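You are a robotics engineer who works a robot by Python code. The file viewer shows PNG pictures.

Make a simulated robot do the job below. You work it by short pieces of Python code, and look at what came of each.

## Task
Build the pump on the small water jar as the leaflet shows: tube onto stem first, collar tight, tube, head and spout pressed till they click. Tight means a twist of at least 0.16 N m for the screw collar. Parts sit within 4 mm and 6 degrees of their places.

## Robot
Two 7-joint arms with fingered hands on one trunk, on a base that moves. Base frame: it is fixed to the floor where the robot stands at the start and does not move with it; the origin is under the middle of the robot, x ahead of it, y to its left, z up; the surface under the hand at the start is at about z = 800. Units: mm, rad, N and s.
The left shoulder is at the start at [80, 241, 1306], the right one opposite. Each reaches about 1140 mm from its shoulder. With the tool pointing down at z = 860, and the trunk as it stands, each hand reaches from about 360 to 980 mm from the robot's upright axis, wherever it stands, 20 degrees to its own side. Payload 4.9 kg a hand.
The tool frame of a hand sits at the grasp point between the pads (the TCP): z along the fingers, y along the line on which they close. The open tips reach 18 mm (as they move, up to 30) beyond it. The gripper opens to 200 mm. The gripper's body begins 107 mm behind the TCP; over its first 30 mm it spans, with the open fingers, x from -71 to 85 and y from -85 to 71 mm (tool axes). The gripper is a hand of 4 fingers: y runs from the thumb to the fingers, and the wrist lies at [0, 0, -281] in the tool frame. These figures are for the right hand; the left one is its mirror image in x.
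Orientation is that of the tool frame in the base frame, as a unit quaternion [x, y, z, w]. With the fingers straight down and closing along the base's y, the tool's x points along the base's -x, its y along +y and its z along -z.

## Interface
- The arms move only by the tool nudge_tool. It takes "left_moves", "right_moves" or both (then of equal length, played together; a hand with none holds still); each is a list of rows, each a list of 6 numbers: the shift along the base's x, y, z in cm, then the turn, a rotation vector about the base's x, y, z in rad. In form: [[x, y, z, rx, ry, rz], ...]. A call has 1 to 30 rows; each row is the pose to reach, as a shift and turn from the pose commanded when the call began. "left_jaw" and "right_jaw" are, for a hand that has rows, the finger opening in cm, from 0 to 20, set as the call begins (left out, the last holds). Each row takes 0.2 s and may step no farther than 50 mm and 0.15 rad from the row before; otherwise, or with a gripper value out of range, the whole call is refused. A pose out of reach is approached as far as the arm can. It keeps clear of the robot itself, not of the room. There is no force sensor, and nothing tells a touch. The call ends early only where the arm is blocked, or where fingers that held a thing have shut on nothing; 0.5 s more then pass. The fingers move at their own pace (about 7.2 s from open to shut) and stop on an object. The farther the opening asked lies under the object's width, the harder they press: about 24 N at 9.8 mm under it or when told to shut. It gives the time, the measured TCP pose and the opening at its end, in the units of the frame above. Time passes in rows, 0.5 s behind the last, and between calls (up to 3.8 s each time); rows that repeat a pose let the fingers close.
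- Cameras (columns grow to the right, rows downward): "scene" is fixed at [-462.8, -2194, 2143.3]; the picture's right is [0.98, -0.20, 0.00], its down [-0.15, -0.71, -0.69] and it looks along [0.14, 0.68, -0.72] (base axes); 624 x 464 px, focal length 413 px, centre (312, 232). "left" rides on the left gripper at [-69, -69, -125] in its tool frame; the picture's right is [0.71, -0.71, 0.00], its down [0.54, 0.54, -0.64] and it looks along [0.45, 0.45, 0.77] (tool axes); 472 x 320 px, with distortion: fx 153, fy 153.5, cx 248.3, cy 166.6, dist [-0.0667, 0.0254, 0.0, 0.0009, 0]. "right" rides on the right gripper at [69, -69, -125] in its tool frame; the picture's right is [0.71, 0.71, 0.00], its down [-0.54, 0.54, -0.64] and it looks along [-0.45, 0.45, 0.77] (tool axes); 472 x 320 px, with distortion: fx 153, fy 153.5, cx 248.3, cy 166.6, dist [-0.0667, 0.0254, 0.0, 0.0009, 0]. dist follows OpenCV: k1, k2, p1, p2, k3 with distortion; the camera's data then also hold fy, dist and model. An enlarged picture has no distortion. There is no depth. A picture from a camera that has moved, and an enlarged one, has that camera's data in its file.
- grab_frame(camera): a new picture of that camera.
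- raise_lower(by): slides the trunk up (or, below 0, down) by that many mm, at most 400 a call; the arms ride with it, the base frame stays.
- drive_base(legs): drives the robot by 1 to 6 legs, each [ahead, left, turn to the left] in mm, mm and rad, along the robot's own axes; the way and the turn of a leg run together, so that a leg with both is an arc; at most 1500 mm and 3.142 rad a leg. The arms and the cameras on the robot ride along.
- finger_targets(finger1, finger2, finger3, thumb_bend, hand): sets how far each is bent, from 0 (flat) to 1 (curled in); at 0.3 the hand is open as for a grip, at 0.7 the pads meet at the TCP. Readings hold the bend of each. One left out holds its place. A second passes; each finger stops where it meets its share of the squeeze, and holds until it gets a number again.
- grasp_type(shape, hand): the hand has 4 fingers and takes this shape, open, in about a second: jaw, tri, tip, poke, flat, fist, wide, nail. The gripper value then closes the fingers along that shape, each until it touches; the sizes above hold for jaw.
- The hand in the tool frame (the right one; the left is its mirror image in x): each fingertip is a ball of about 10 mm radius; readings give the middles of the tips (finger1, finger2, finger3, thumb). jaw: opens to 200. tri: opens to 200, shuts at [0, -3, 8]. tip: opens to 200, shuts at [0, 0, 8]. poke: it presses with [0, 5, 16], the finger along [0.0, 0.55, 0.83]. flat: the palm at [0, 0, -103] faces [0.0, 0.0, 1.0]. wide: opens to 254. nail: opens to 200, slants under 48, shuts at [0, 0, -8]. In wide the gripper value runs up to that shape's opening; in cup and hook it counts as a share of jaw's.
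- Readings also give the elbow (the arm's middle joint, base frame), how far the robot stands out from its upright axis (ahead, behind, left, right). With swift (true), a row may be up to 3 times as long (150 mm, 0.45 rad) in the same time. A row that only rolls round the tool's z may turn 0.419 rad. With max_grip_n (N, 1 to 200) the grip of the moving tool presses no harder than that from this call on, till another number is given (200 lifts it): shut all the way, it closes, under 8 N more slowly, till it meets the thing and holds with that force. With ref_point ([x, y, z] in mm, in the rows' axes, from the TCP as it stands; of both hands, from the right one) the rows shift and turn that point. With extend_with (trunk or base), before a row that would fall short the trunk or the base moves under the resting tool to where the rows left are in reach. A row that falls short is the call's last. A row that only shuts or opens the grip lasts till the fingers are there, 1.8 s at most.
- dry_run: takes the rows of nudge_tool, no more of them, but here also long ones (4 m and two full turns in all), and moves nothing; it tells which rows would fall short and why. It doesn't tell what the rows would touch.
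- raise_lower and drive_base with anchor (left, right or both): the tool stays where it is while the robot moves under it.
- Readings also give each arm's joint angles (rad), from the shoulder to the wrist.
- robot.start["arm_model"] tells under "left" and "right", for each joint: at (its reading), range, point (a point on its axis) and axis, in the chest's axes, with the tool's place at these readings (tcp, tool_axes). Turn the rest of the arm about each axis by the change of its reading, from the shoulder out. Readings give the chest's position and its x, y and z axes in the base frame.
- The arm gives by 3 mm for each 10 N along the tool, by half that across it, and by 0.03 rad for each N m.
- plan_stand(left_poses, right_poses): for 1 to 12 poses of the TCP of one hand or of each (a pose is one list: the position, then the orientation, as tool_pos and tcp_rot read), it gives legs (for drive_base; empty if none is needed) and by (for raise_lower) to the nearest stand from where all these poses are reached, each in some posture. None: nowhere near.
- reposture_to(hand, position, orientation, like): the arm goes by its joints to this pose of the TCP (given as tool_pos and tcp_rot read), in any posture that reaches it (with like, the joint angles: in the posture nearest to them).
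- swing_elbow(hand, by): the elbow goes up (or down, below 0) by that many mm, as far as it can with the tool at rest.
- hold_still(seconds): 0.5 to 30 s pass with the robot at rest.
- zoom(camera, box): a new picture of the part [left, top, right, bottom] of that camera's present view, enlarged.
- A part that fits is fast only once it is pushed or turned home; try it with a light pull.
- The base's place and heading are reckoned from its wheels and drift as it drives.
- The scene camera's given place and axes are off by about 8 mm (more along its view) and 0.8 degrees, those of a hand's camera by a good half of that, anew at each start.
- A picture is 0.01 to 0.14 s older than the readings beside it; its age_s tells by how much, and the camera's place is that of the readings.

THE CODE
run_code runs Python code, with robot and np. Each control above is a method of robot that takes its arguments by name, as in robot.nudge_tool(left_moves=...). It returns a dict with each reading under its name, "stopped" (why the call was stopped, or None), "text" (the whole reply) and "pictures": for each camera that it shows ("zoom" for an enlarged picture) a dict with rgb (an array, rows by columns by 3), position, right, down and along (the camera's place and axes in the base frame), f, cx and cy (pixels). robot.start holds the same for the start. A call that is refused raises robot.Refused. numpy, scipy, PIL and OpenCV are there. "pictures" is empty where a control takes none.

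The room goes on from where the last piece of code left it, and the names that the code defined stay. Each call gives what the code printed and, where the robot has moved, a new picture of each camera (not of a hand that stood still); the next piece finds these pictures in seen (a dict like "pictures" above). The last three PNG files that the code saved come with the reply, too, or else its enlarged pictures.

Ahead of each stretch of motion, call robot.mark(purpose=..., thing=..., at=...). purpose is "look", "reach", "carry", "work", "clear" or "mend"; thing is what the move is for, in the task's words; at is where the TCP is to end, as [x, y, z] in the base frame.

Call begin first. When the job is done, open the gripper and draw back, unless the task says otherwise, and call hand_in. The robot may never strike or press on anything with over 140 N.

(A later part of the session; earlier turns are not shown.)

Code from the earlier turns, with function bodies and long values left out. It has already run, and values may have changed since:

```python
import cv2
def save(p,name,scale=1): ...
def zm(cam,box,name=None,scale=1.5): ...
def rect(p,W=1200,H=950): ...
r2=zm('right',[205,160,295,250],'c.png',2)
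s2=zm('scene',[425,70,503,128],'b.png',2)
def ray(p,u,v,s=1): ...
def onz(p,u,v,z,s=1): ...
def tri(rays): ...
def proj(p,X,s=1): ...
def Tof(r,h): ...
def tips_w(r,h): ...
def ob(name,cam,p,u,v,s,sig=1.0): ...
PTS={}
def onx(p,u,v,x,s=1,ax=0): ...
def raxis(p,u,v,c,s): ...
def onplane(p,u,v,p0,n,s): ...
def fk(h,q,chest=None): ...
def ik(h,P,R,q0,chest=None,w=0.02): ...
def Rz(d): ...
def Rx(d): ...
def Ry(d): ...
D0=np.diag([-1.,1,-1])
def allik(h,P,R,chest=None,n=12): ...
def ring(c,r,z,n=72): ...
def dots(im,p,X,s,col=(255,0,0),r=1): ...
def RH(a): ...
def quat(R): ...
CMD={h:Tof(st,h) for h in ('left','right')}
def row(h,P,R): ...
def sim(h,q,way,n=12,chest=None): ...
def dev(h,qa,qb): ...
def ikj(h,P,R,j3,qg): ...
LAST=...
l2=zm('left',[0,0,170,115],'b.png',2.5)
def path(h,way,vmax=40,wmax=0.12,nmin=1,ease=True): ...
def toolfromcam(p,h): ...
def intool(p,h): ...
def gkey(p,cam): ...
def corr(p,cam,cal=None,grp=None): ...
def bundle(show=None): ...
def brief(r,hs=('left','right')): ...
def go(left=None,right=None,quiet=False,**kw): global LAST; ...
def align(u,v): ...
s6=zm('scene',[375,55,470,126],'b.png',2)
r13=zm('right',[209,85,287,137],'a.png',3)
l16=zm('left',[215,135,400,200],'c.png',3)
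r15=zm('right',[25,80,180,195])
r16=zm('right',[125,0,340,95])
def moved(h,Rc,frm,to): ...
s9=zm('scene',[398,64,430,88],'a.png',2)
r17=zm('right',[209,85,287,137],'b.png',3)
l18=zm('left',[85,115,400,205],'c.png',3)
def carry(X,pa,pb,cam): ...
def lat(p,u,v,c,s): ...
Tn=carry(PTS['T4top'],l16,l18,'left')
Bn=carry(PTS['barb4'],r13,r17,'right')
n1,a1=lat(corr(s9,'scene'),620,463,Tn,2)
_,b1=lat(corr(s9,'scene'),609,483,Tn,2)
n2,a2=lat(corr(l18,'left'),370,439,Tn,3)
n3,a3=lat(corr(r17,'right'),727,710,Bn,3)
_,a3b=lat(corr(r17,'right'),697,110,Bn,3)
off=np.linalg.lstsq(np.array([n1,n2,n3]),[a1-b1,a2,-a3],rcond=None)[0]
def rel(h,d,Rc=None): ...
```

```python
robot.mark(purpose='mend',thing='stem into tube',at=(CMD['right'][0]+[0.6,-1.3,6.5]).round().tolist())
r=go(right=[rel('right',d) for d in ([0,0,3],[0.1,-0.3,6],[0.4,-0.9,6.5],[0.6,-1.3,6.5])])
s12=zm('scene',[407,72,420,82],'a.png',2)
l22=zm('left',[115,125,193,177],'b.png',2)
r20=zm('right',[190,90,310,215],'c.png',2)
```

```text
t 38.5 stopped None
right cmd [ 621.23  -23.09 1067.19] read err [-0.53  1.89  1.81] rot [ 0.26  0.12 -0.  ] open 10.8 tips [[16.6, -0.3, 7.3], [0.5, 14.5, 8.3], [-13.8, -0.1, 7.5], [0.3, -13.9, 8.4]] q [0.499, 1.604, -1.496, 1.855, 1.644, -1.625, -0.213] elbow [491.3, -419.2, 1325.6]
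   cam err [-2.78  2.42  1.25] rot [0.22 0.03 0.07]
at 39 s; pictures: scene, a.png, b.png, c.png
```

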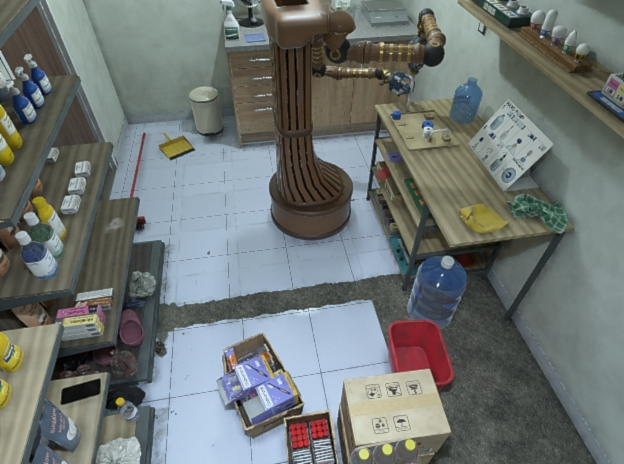

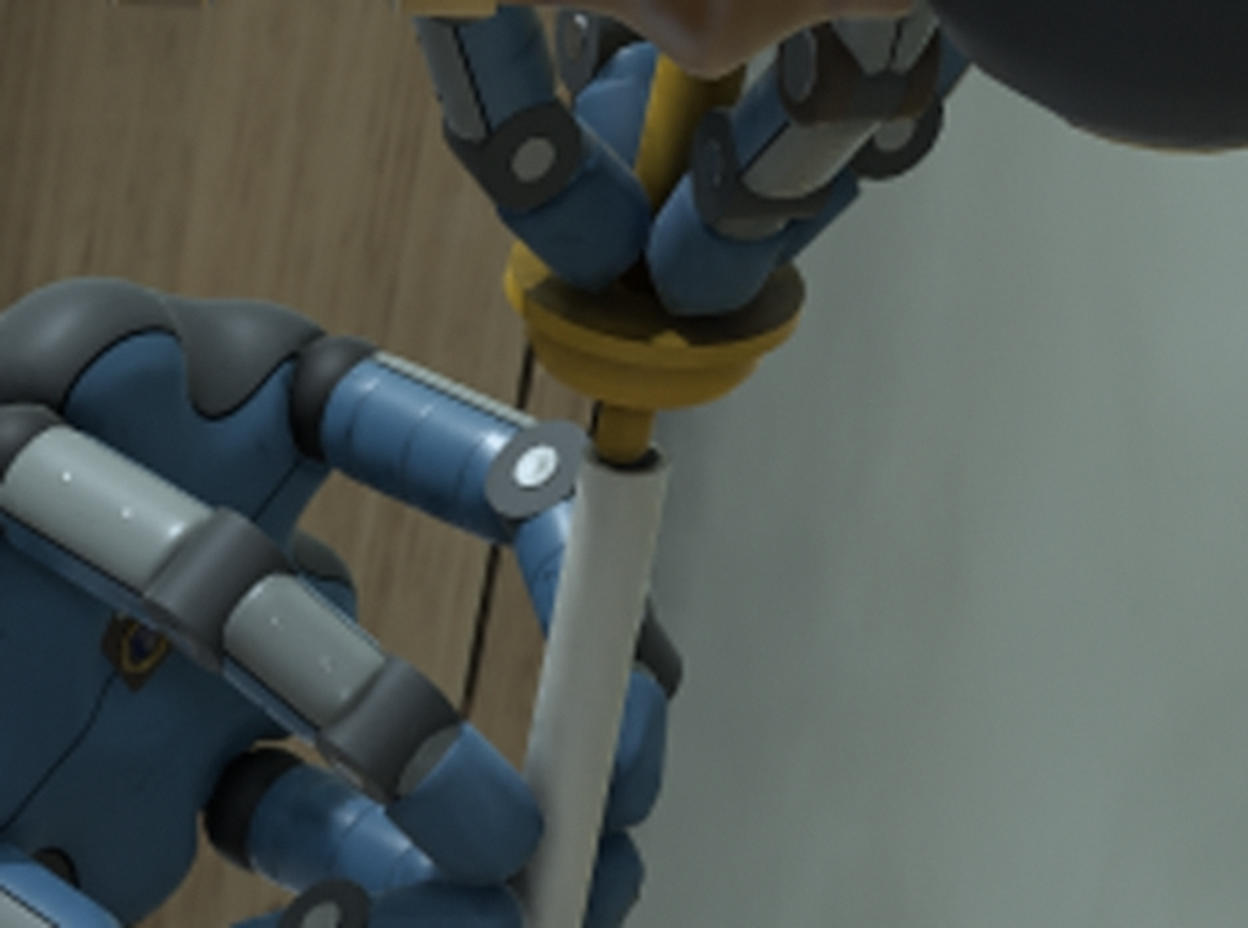

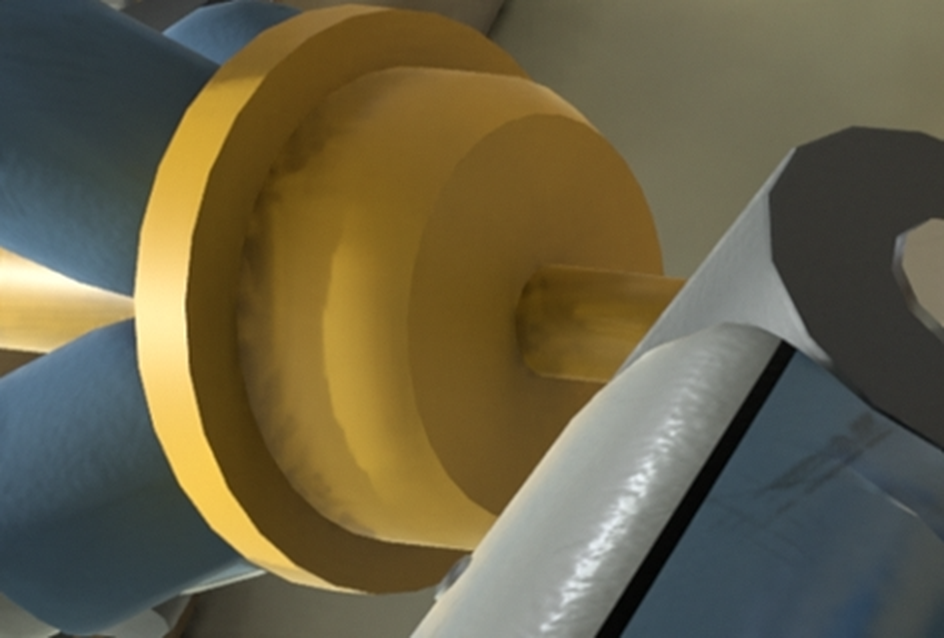

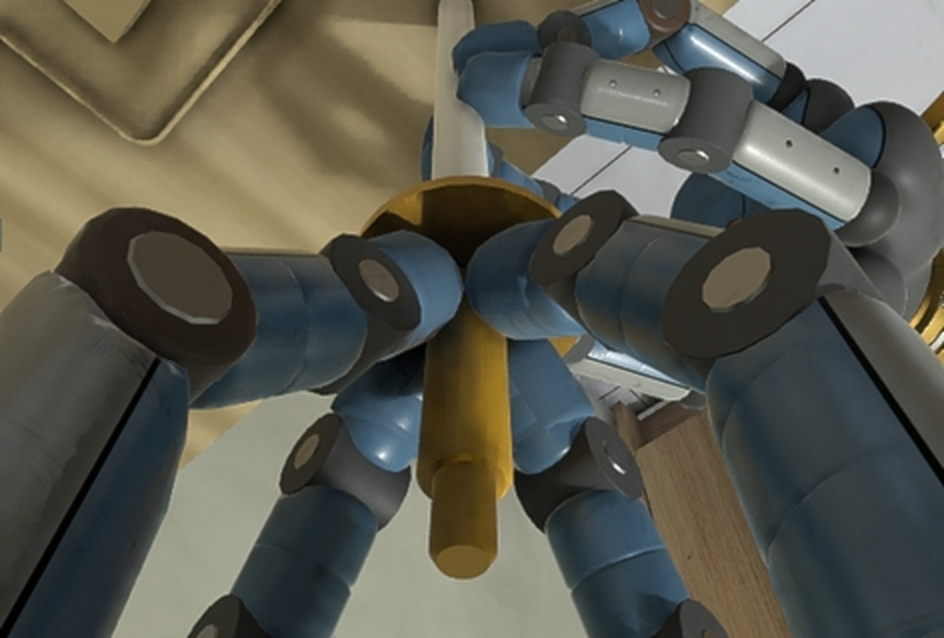

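```python
def avgzoom(cam,box,n=3):
    ps=[zm(cam,box) for _ in range(n)];p=ps[0];p['f32']=np.mean([q['rgb'].astype(float) for q in ps],0);return p
def crossings(a,th):
    i=np.nonzero((a[:-1]-th)*(a[1:]-th)<0)[0]; return i+0.5+(th-a[i])/(a[i+1]-a[i])
sa=avgzoom('scene',[407,72,420,82]);F=sa['f32']
crop=F[195:255,280:345]; save(np.clip(cv2.resize(crop,None,fx=14,fy=14,interpolation=cv2.INTER_CUBIC)*1.8,0,255).astype(np.uint8),'a.png')
Y=F[...,0]-F[...,2]
for v in range(208,228,3): print(v,crossings(Y[v,285:340],Y[v,285:340].max()*0.45)+285)
Gy=F.mean(2)
for v in (228,229,230,245,260): print(v,Gy[v,284:340].round().astype(int))
la=avgzoom('left',[115,125,193,177]);Fl=la['f32']
Tn2=carry(PTS['T4top'],l16,la,'left');Tb2=carry(PTS['T4bot'],l16,la,'left');un=(Tn2-Tb2)/215
print(proj(corr(la,'left'),np.array([Tn2,Tn2+8*un,Tn2+16*un]),2))
```

```text
208 [294.98 299.04 327.42]
211 [290.86 294.2  298.6  326.81]
214 [298.31 326.06]
217 [297.58 325.32]
220 [297.35 324.78]
223 [298.04 323.99]
226 [299.38 322.25]
228 [100 100 100 100 101 100  98  94  87  78  69  60  55  47  38  31  28  29  32  33  32  32  32  33  34  34  35  35  35  35  35  35  37  39  38  36  30
  25  21  20  20  19  23  27  35  47  61  75  84  84  82  83  87  90  91  90]
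229 [ 99 100 101 100 100 100 100  98  90  80  69  61  57  49  38  28  21  20  22  23  25  28  28  30  31  33  33  33  34  34  34  33  34  33  31  28  24
  20  18  18  18  18  21  27  35  47  61  73  81  81  80  83  87  89  90  90]
230 [ 98 100 100 100 100 100 103 102  96  85  74  67  63  54  43  31  21  17  16  17  19  22  24  26  28  29  29  30  31  30  31  30  29  27  24  21  19
  17  18  19  19  19  23  31  40  52  64  73  80  81  82  85  88  90  91  90]
245 [ 83  63  57  83 120 143 142 125 114 109 106 103 102 101  98  98  96  96  97  96  96  97  96  97  98  98  99  98  98  98  97  96  96  95  96  96  96
  96  96  97  98  98  97  98 100 101 104 105 102  95  88  86  87  90  91  91]
260 [170 159 150 142 138 133 131 128 123 117 112 107 104 101  99  98  96  97  98  98  99  99  99  99  99  99 101 101 100 100  98  98  98  98  98  98  97
  98  98  98  97  98  98  99 101 101  97  92  89  89  90  90  91  92  92  92]
[[745.5  335.67]
 [660.15 327.2 ]
 [574.79 318.73]]
at 39 s; pictures: a.png
```

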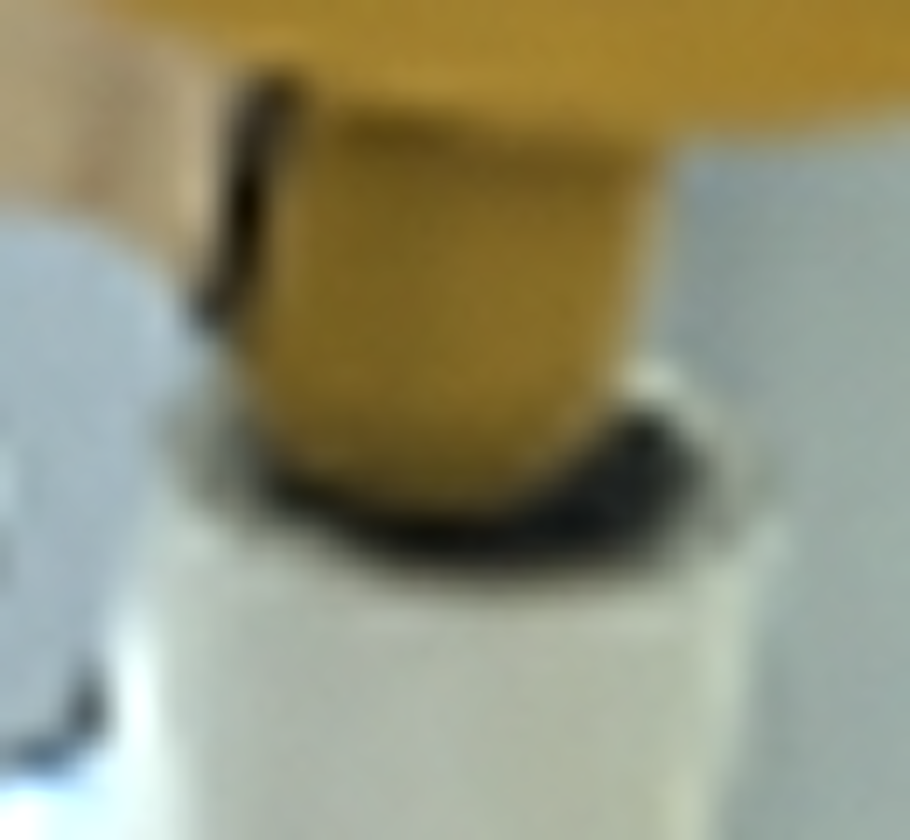

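```python
def barbview(tag=''):
    global sa,la
    sa=avgzoom('scene',[407,72,420,82]);F=sa['f32']
    a=np.clip(cv2.resize(F[185:265,275:355],None,fx=8,fy=8,interpolation=cv2.INTER_CUBIC)*1.8,0,255).astype(np.uint8)
    la=zm('left',[115,125,193,177]);b=cv2.resize(la['rgb'],None,fx=2,fy=2,interpolation=cv2.INTER_CUBIC)
    save(np.hstack([a[:638],b[:,300:]]),'a.png')
    Y=F[...,0]-F[...,2]
    for v in (214,220): print(v,crossings(Y[v,285:345],Y[v,285:345].max()*0.45)+285)
    print('hole',crossings(F.mean(2)[230,285:345],52)+285)
r=go(right=[rel('right',d) for d in ([0.4,-0.35,0.7],[0.8,-0.7,0.8],[1.2,-1.05,0.7],[1.5,-1.3,0.3])])
barbview()
```

```text
t 39.8 stopped None
right cmd [ 622.73  -24.39 1067.49] read err [-2.23  0.59  1.31] rot [ 0.26  0.12 -0.  ] open 10.7 tips [[16.6, -0.3, 7.3], [0.5, 14.5, 8.3], [-14.1, -0.5, 8.6], [0.3, -13.9, 8.4]] q [0.503, 1.604, -1.496, 1.854, 1.642, -1.625, -0.216] elbow [490.5, -421.1, 1324.6]
   cam err [-2.78  1.82  1.08] rot [ 0.11 -0.02 -0.  ]
214 [304.75 332.58]
220 [303.55 330.79]
hole [300.43 328.74]
at 40 s; pictures: scene, a.png
```

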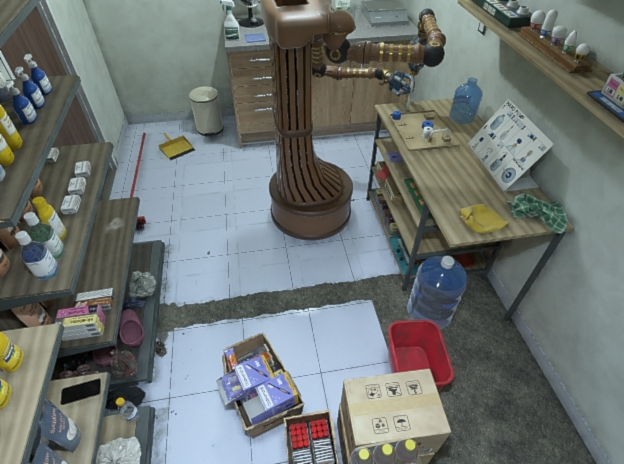

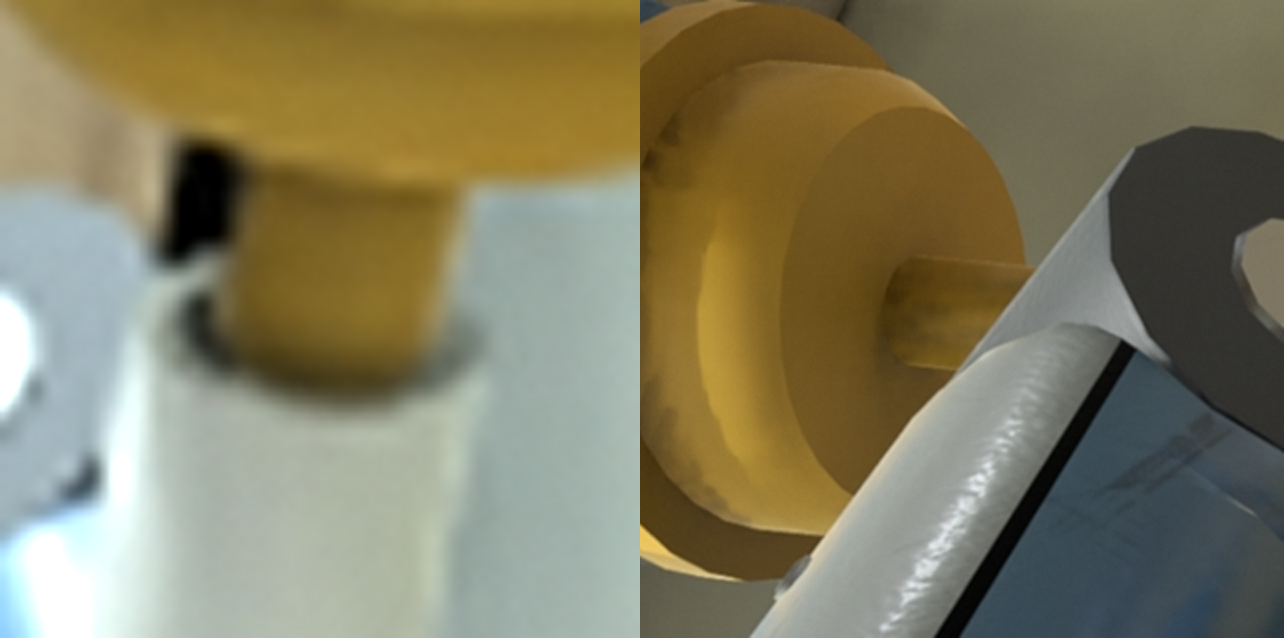

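```python
robot.mark(purpose='work',thing='stem into tube',at=(CMD['right'][0]+[0,0,-22]).round().tolist())
r=go(right=[rel('right',d) for d in ([-0.2,0.4,-0.8],[-0.3,0.6,-2],[-0.3,0.6,-3.5],[-0.3,0.6,-5])])
barbview()
```

```text
t 41.1 stopped None
right cmd [ 622.43  -23.79 1062.49] read err [-2.23  1.59  0.01] rot [ 0.26  0.12 -0.  ] open 10.6 tips [[16.6, -0.3, 7.3], [0.5, 14.5, 8.3], [-14.1, -0.5, 8.6], [0.3, -13.9, 8.4]] q [0.501, 1.597, -1.503, 1.854, 1.634, -1.621, -0.215] elbow [491.1, -417.1, 1321.4]
   cam err [-2.04  1.65  1.87] rot [ 0.11 -0.01  0.12]
214 [293.21]
220 [304.09]
hole [297.19 326.39 326.64 332.79]
at 41 s; pictures: scene, right, a.png
```

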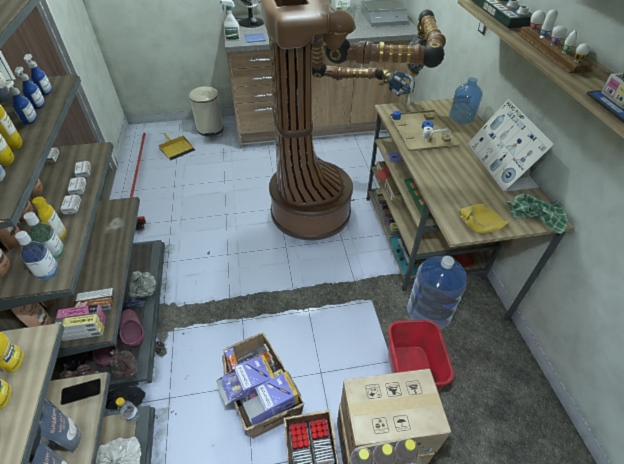

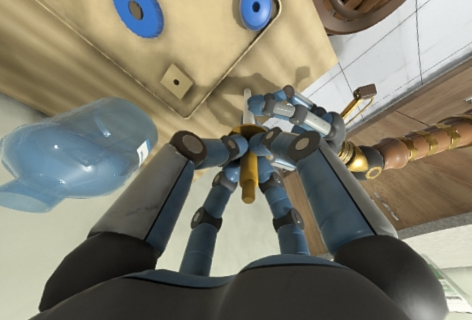

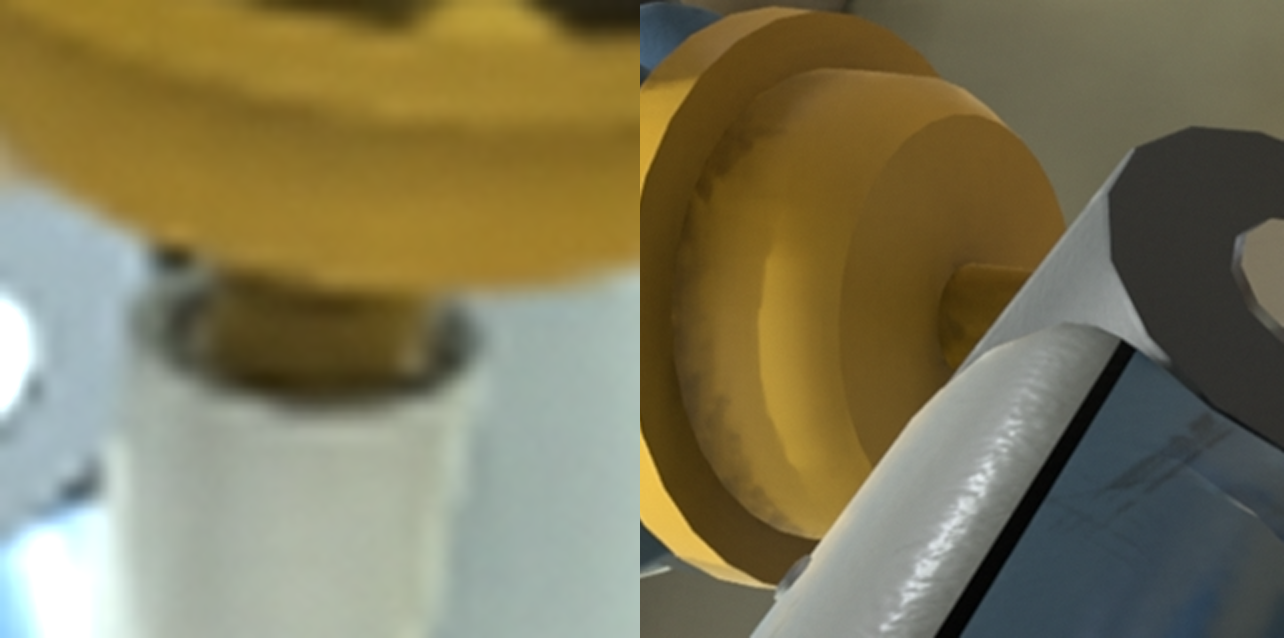

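```python
r=go(right=[rel('right',[0,0,-d]) for d in (3,6,9,12,14,16,18,20,21)])
s13=zm('scene',[398,68,430,92],'a.png',1.5)
l23=zm('left',[105,115,205,185],'b.png',2)
r21=zm('right',[190,90,310,215],'c.png',2)
print(LAST['left_tool_pos'],LAST['chest axes'])
```

```text
t 43.4 stopped None
right cmd [ 622.43  -23.79 1041.49] read err [-1.53  1.59  8.21] rot [0.27 0.   0.11] open 11.2 tips [[16.2, 0.3, 7.6], [0.5, 14.5, 8.3], [-12.4, 0.0, 7.0], [0.2, -13.4, 7.3]] q [0.501, 1.576, -1.515, 1.854, 1.609, -1.613, -0.218] elbow [491.7, -421.1, 1310.2]
   cam err [-2.87  1.09  9.89] rot [ 0.18 -0.13  0.1 ]
[614.8, -10.9, 934.8] [[1.0, 0.0, -0.003], [0.0, 1.0, -0.0005], [0.003, 0.0005, 1.0]]
at 43 s; pictures: scene, right, a.png, b.png, c.png
```

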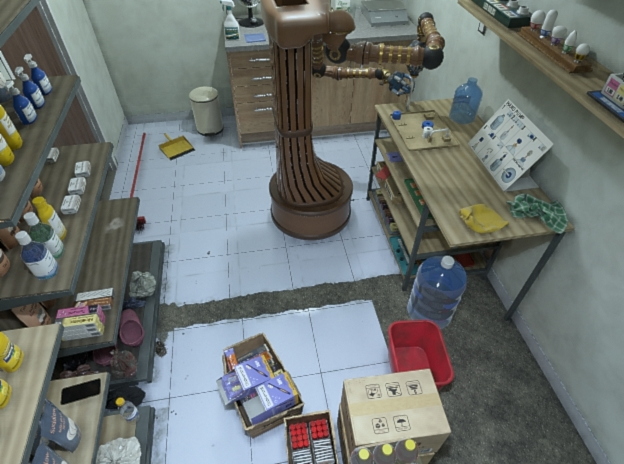

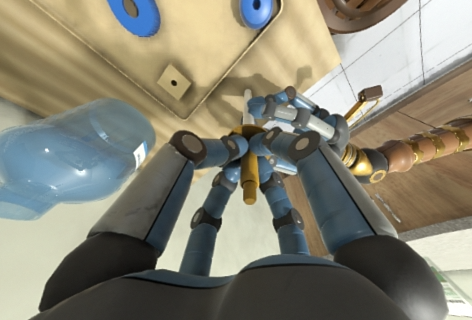

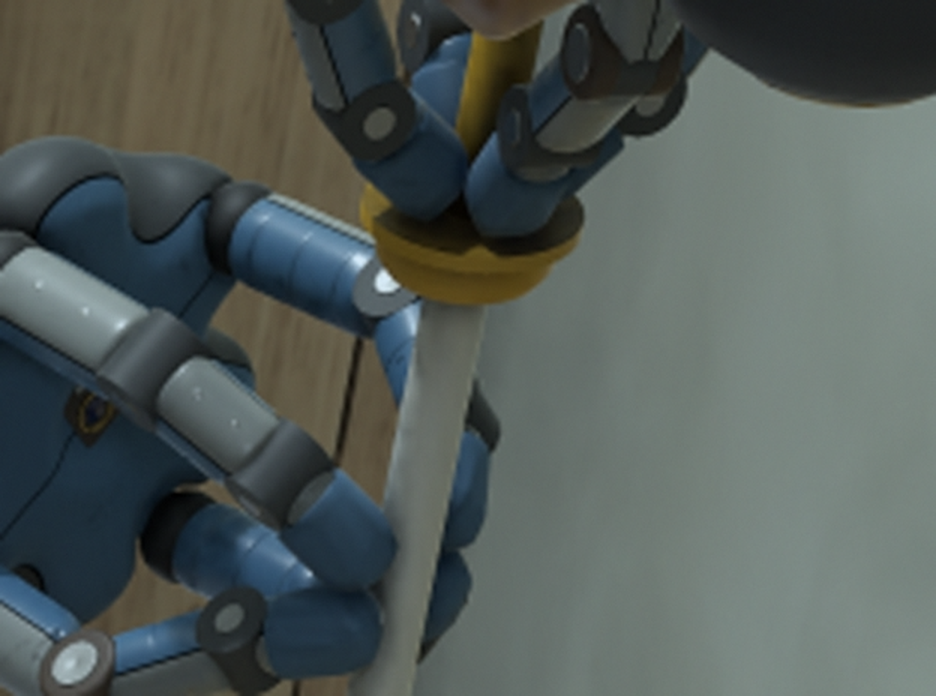

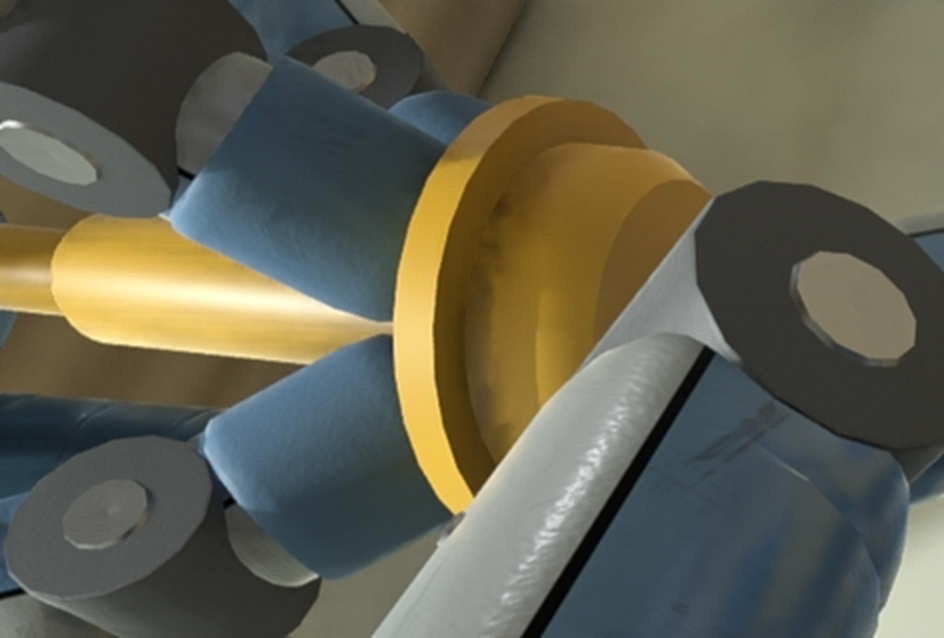

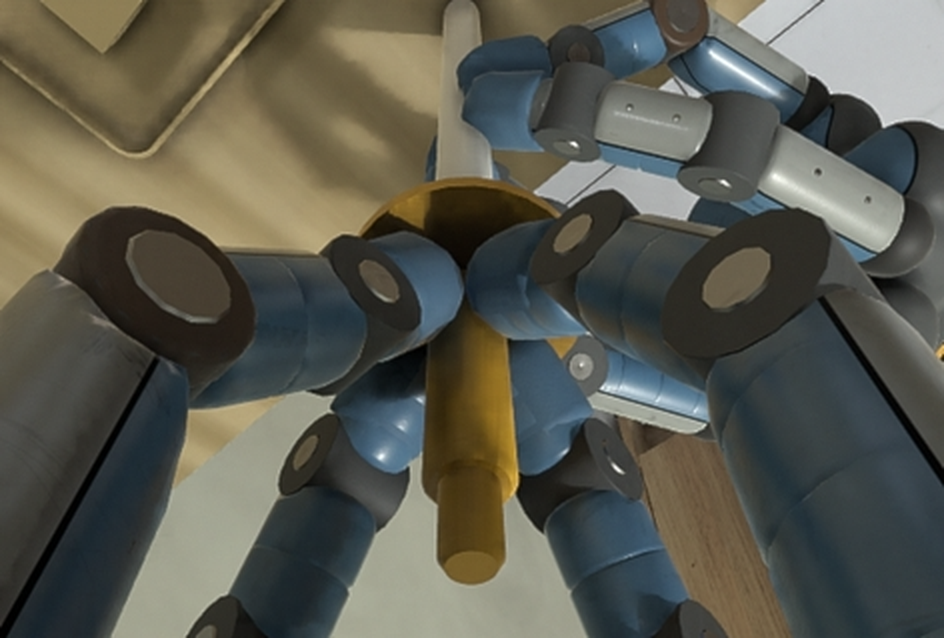

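```python
def plugz(p,u,v,r=18.5):
    P=corr(p,'left');T=carry(PTS['T4top'],l16,p,'left');o,d=ray(P,u,v,2)
    t=(np.linalg.norm((T-o)[:2])-r)/np.linalg.norm(d[:2]);return round(o[2]+t*d[2]-T[2],2)
print('gap at rim contact',plugz(l22,409,318),'now',plugz(l23,597,325),'flange',plugz(l22,136,300,26.3),plugz(l23,394,330,26.3))
robot.mark(purpose='work',thing='light pull on the stem in the tube',at=[622,-24,1054])
r=go(right=[rel('right',[0,0,d]) for d in (4,8,10,11.5,12.5)])
l24=zm('left',[105,115,205,185],'a.png',2)
r22=zm('right',[190,90,310,215],'b.png',2)
print(LAST['left_tool_pos'],LAST['chest axes'])
```

```text
gap at rim contact 18.96 now -0.29 flange 35.07 15.97
t 44.9 stopped None
right cmd [ 622.43  -23.79 1053.99] read err [-3.63  2.59 -1.89] rot [0.04 0.23 0.  ] open 11.2 tips [[16.1, 0.0, 8.0], [0.5, 14.5, 8.3], [-12.4, 0.0, 7.0], [0.7, -13.9, 7.6]] q [0.501, 1.595, -1.527, 1.854, 1.627, -1.599, -0.216] elbow [492.7, -418.3, 1317.5]
   cam err [-1.87  1.01 -0.22] rot [0.14 0.18 0.04]
[614.6, -10.9, 935.9] [[1.0, 0.0, -0.004], [0.0, 1.0, -0.0003], [0.004, 0.0003, 1.0]]
at 45 s; pictures: scene, a.png, b.png
```

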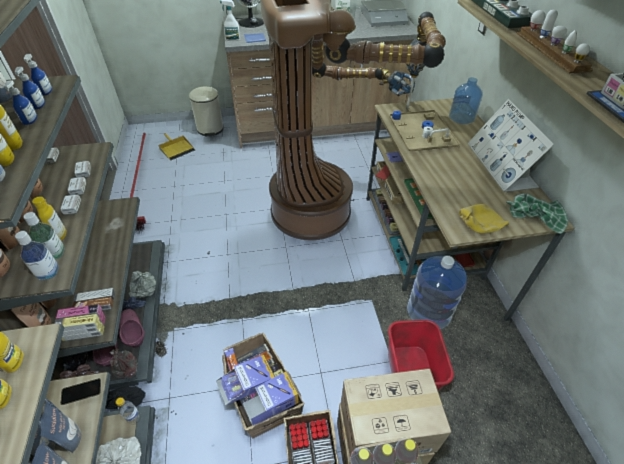

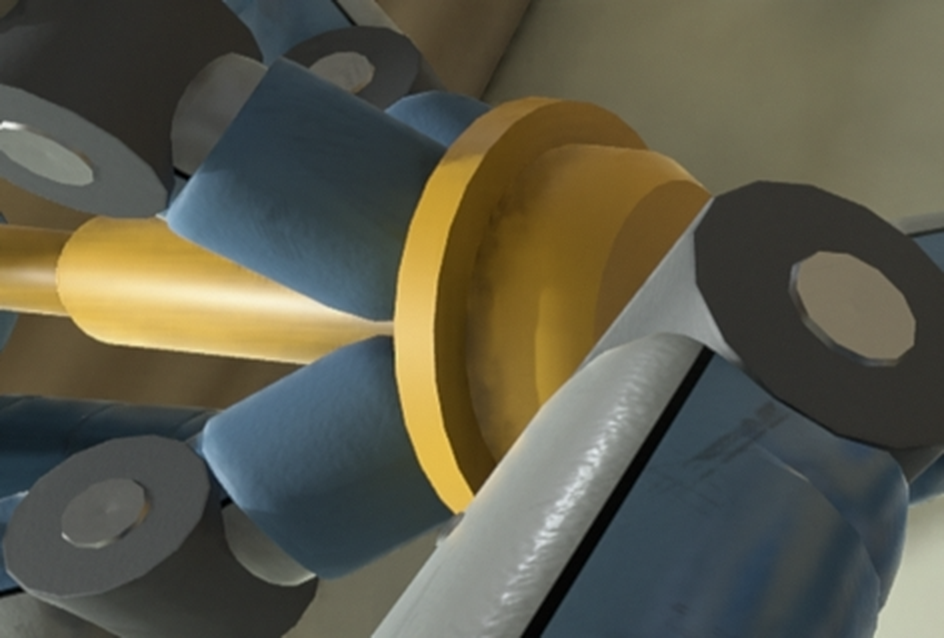

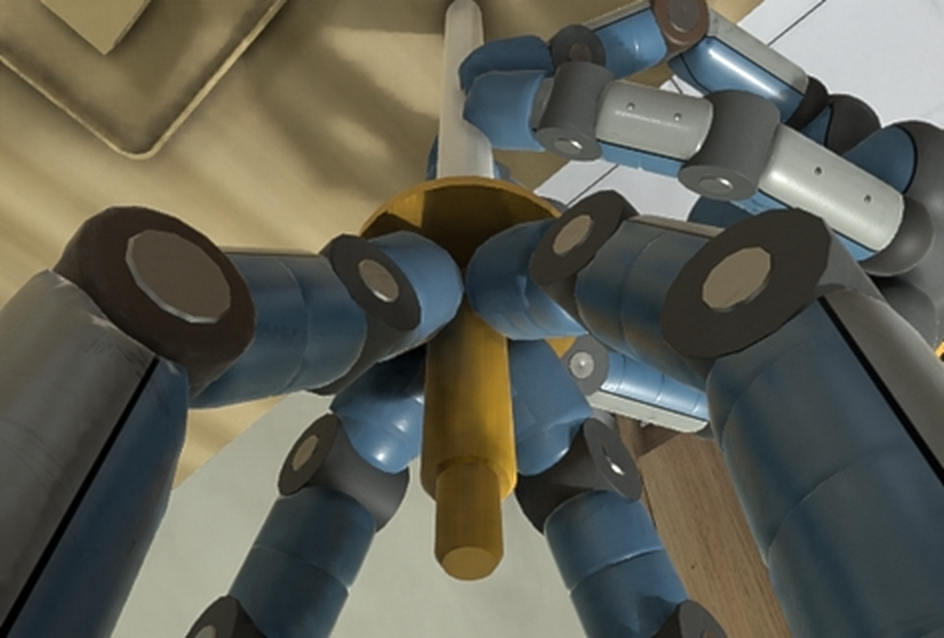

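```python
J0=PTS['mouth'].copy()
L2=corr(l2,'left');R15=corr(r15,'right');S6=corr(s6,'scene');S2=corr(s2,'scene');R16=corr(r16,'right')
print([raxis(L2,u,v,J0,2.5) for u,v in [(178,620),(238,528),(150,425),(80,335),(30,255),(2,205),(3,110),(55,58),(483,753),(530,675)]])
def oncyl(p,u,v,s,c,r,far=False):
    o,d=ray(p,u,v,s);f=(o-c)[:2];a=d[:2]@d[:2];b=f@d[:2];D=max(b*b-a*(f@f-r*r),0)
    X=o+d*(-b+(1 if far else -1)*np.sqrt(D))/a;return round(float(np.degrees(np.arctan2(*(X-c)[1::-1]))),1),round(float(X[2]),1)
X,e=tri([ray(L2,758,307,2.5),ray(R15,1078,473,3)]);print('label corner',X,e,np.linalg.norm((X-J0)[:2]))
for rr in (79,81):
  print('label near edge',oncyl(L2,758,307,2.5,J0,rr),oncyl(L2,857,154,2.5,J0,rr),oncyl(R15,1078,473,3,J0,rr),oncyl(R15,1157,400,3,J0,rr))
  print('label far edge',oncyl(R15,934,676,3,J0,rr,True),oncyl(S2,741,421,2,J0,rr,True),oncyl(corr(r2,'right'),451,374,2,J0,rr,True))
print('tray rim',[onz(R16,u,v,818,3) for u,v in [(480,752),(680,505),(890,260)]],'table edge',onz(R16,1355,418,799.5,3),onz(R16,1115,620,799.5,3),onz(R16,905,803,799.5,3),onz(S6,1020,565,799.5,2))
im=cv2.resize(r15['rgb'],None,fx=3,fy=3,interpolation=cv2.INTER_CUBIC)
for r_,z in [(72,800),(80,808),(80,965),(72,985),(54,1005),(27,1026),(27,1050),(22.5,1050)]: dots(im,R15,ring(J0,r_,z,120),3)
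save(im,'a.png')
```

```text
[(25.37, 1051.0), (25.72, 1023.5), (43.12, 1010.7), (56.2, 1000.0), (65.84, 989.9), (71.27, 983.6), (76.86, 966.0), (75.82, 950.3), (-28.12, 1050.8), (-27.66, 1024.1)]
label corner [ 849.58 -129.31  913.02] [0.5, 0.5] 80.72278176332715
label near edge (131.3, 912.7) (131.2, 862.6) (131.4, 910.6) (131.0, 860.7)
label far edge (46.0, 915.5) (42.1, 913.1) (42.4, 914.0)
label near edge (131.8, 913.3) (131.7, 863.5) (132.5, 913.3) (132.2, 863.9)
label far edge (44.2, 913.0) (42.5, 912.1) (42.5, 912.7)
tray rim [array([756.73, -82.79, 818.  ]), array([626.89, -80.72, 818.  ]), array([527.41, -76.55, 818.  ])] table edge [434.83  74.73 799.5 ] [534.29  70.46 799.5 ] [646.06  67.96 799.5 ] [961.85  54.15 799.5 ]
at 45 s; pictures: a.png
```

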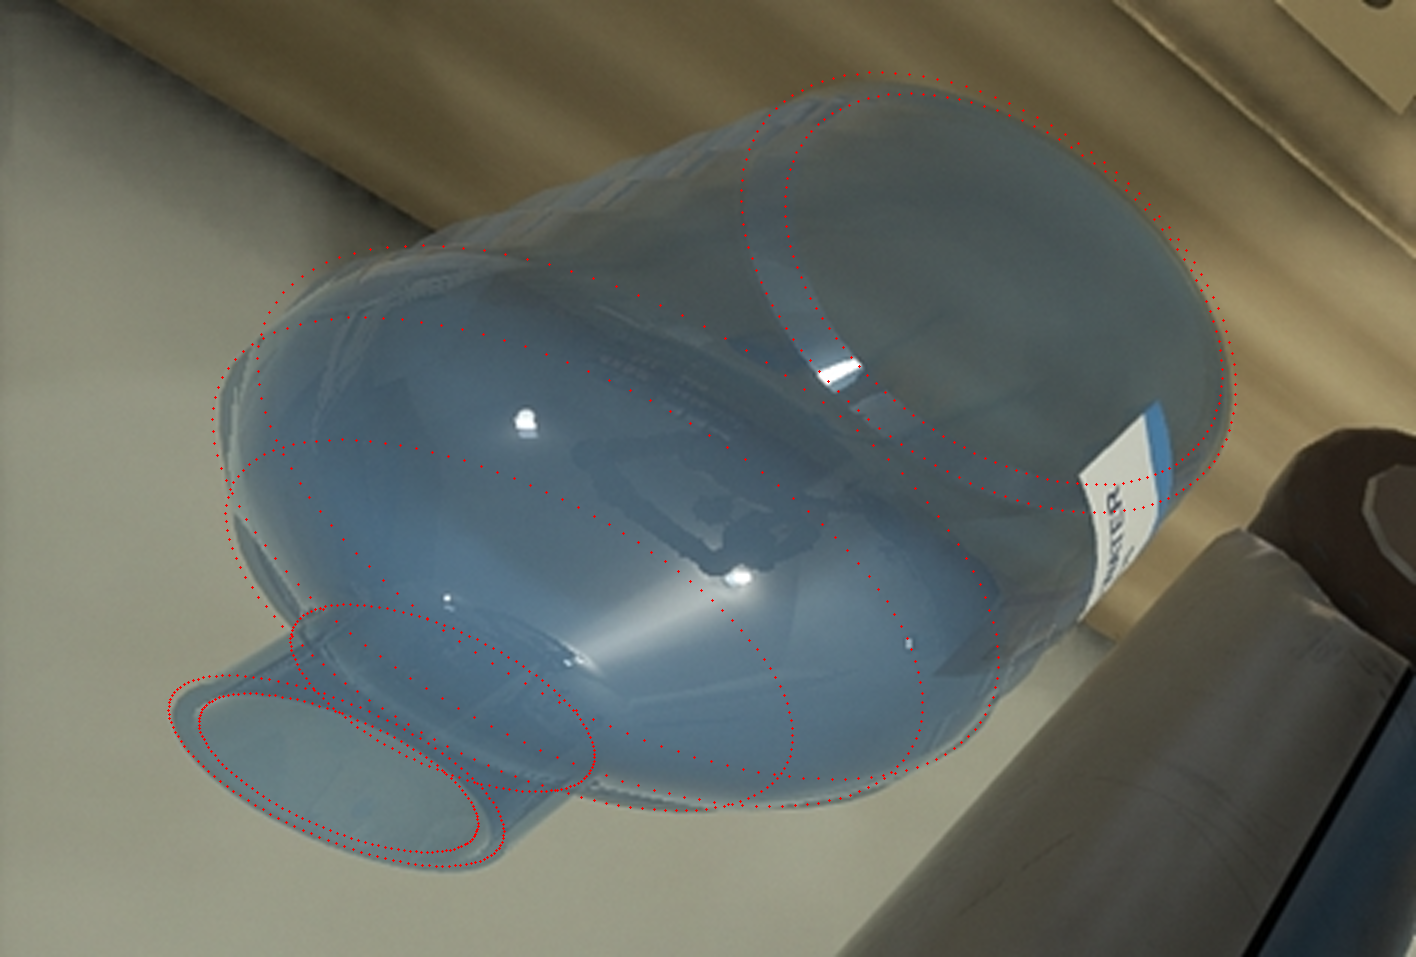

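```python
RJ=RH(24); fJ=RJ[:,2].copy(); PJ=np.array([J0[0],J0[1],907.])
WK=np.array([665,3.,907])
wl=[([760,-25,940],RJ),(PJ-115*fJ+[0,0,26],RJ),(PJ-70*fJ+[0,0,19],RJ),(PJ-20*fJ,RJ),(PJ,RJ),([880,-110,917],RJ),([835,-15,917],RJ),(WK,RJ)]
wr=[([640,-15,1345],D0)]*len(wl)
print(robot.dry_run(left_moves=[row('left',*p) for p in wl],right_moves=[row('right',*p) for p in wr])['text'])
robot.mark(purpose='clear',thing='tube',at=CMD['left'][0].round().tolist())
r=robot.grasp_type(shape='wide',hand='left');LAST=r;brief(r)
l25=robot.grab_frame(camera='left')['pictures']['left'];save(l25,'a.png',2.5)
l26=zm('left',[105,115,205,185],'b.png',2)
```

```text
every row is in reach
left fingertips at the last pose, as now bent (base frame): [[655.0, -6.0, 913.0], [679.0, 4.0, 918.0], [680.0, 5.0, 900.0], [656.0, -8.0, 894.0]]
right fingertips at the last pose, as now bent (base frame): [[622.0, -14.0, 1337.0], [638.0, 1.0, 1337.0], [651.0, -14.0, 1338.0], [638.0, -28.0, 1337.0]]
t 45.8 stopped None
left cmd [614.08 -11.24 935.04] read err [0.42 0.54 0.36] rot [-0.02  0.03 -0.26] open 206.4 tips [[-132.4, 0.3, -4.8], [0.8, 132.1, -4.6], [131.0, -0.2, -3.9], [0.3, -124.5, -3.2]] q [1.471, 0.468, -1.854, 1.861, 1.967, -0.74, -0.576] elbow [141.6, 428.0, 901.1]
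   cam err [-0.44 -0.47  0.16] rot [-0.01  0.05 -0.03]
right cmd [ 622.43  -23.79 1053.99] read err [-1.73  2.19  0.51] rot [0.04 0.12 0.  ] open 11.1 tips [[16.1, 0.0, 8.0], [-1.0, 15.5, 8.1], [-12.4, 0.0, 7.0], [-0.7, -14.1, 7.0]] q [0.501, 1.597, -1.525, 1.854, 1.628, -1.6, -0.216] elbow [492.7, -418.3, 1317.5]
   cam err [-2.09  1.26  1.13] rot [ 0.08  0.07 -0.08]
at 46 s; pictures: scene, left, a.png, b.png
```

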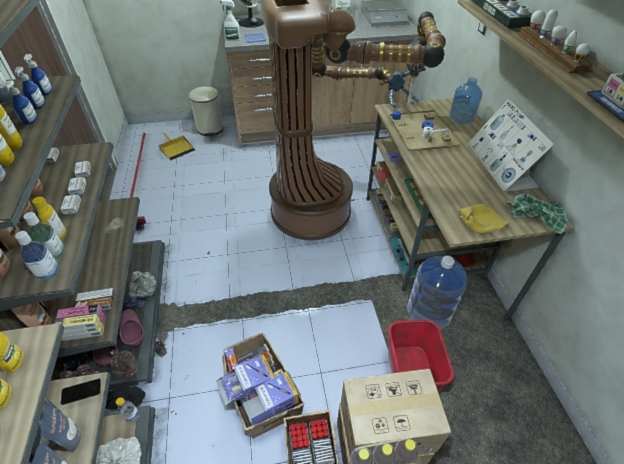

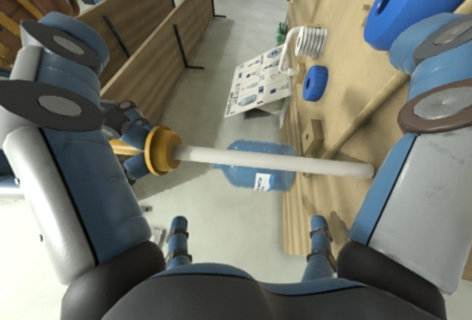

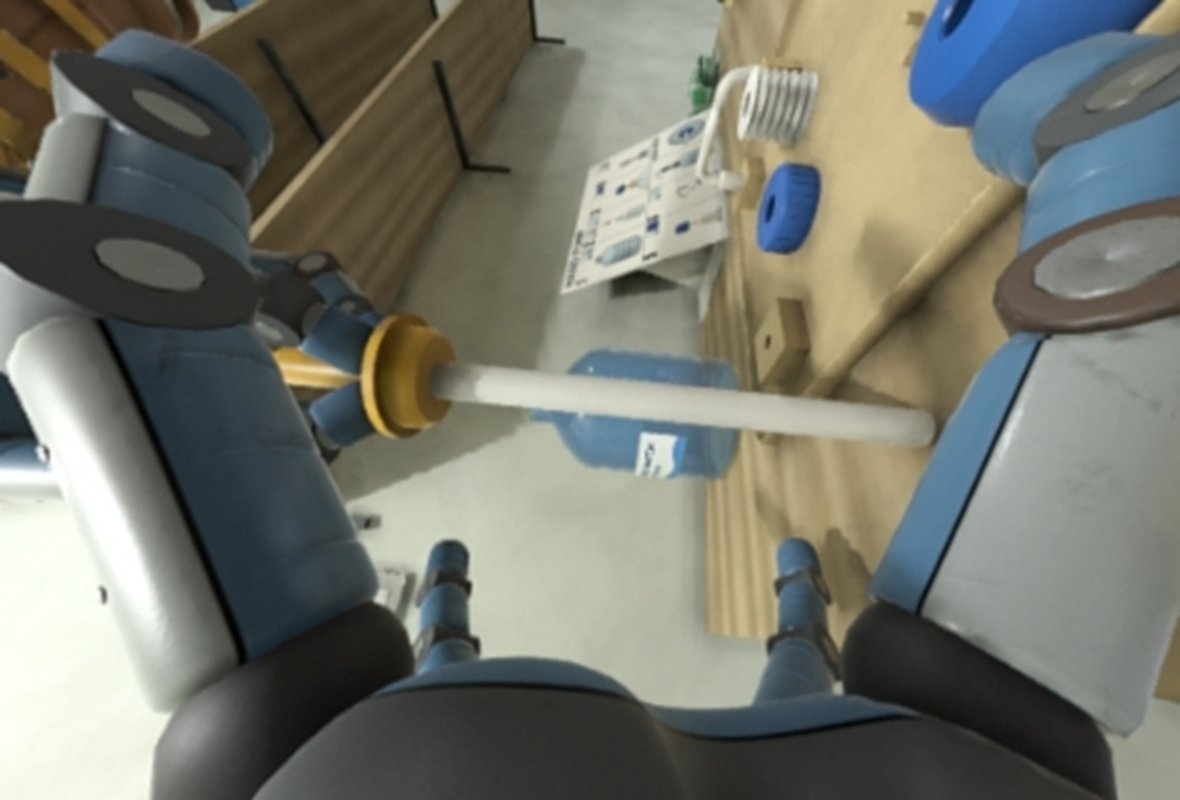

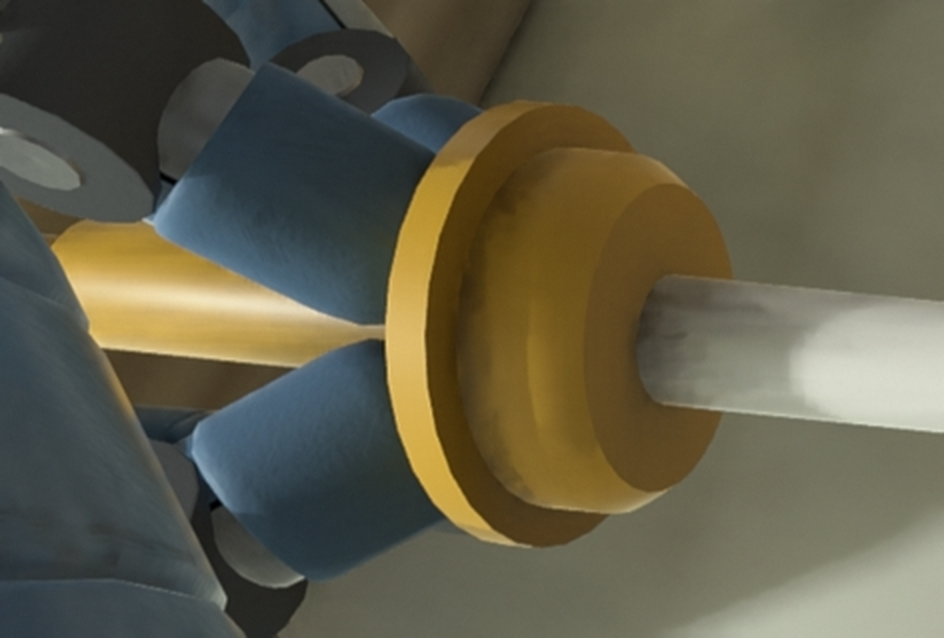

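```python
robot.mark(purpose='reach',thing='small water jar',at=PJ.round().tolist())
pr=path('right',[([622.4,-23.8,1300],CMD['right'][1]),([635,-15,1350],CMD['right'][1])],vmax=34)
pl=path('left',[([655,-2,940],RH(22))],nmin=len(pr)-1,ease=False)
c0=CMD['left'];CMD['left']=pl[-1]
pl+=path('left',[([760,-20,940],RJ),(PJ-115*fJ+[0,0,26],RJ)],vmax=28);CMD['left']=c0
r=go(left=pl,right=pr,left_jaw=24.2)
l27=robot.grab_frame(camera='left')['pictures']['left']
im=cv2.resize(l27['rgb'],None,fx=3,fy=3,interpolation=cv2.INTER_CUBIC)
def jarover(p,cam,c,s,dz=0):
    im=cv2.resize(p['rgb'],None,fx=s,fy=s,interpolation=cv2.INTER_CUBIC)
    for r_,z in [(79,808),(79,965),(27,1025),(27,1050)]: dots(im,corr(p,cam),ring(c,r_,z+dz,90),s)
    return im
save(jarover(l27,'left',J0,3),'a.png')
r23=zm('right',[100,20,330,175],'b.png',2.5)
```

```text
t 50.5 stopped None
left cmd [856.86 -84.2  933.  ] read err [0.74 0.3  0.6 ] rot [-0.04  0.07  0.05] open 242.4 tips [[-130.0, 0.3, -5.9], [-0.9, 129.6, -5.4], [130.1, 0.1, -5.4], [0.0, -129.9, -6.9]] q [0.483, 0.7, -1.107, 1.194, 2.204, -0.653, -0.813] elbow [363.6, 351.2, 977.5]
   cam err [ 1.25  0.62 -0.81] rot [-0.04  0.03  0.17]
right cmd [ 635.  -15. 1350.] read err [-0.9  0.6 -1.4] rot [0.04 0.12 0.  ] open 11.1 tips [[16.1, 0.0, 8.0], [-0.2, 14.9, 8.4], [-12.4, 0.0, 7.0], [-0.7, -14.1, 7.0]] q [0.424, 1.972, -1.255, 1.531, 1.997, -1.873, -0.332] elbow [467.1, -373.8, 1494.9]
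   cam err [-1.39 -0.36 -0.44] rot [ 0.16  0.03 -0.06]
at 50 s; pictures: scene, right, left, a.png, b.png
```

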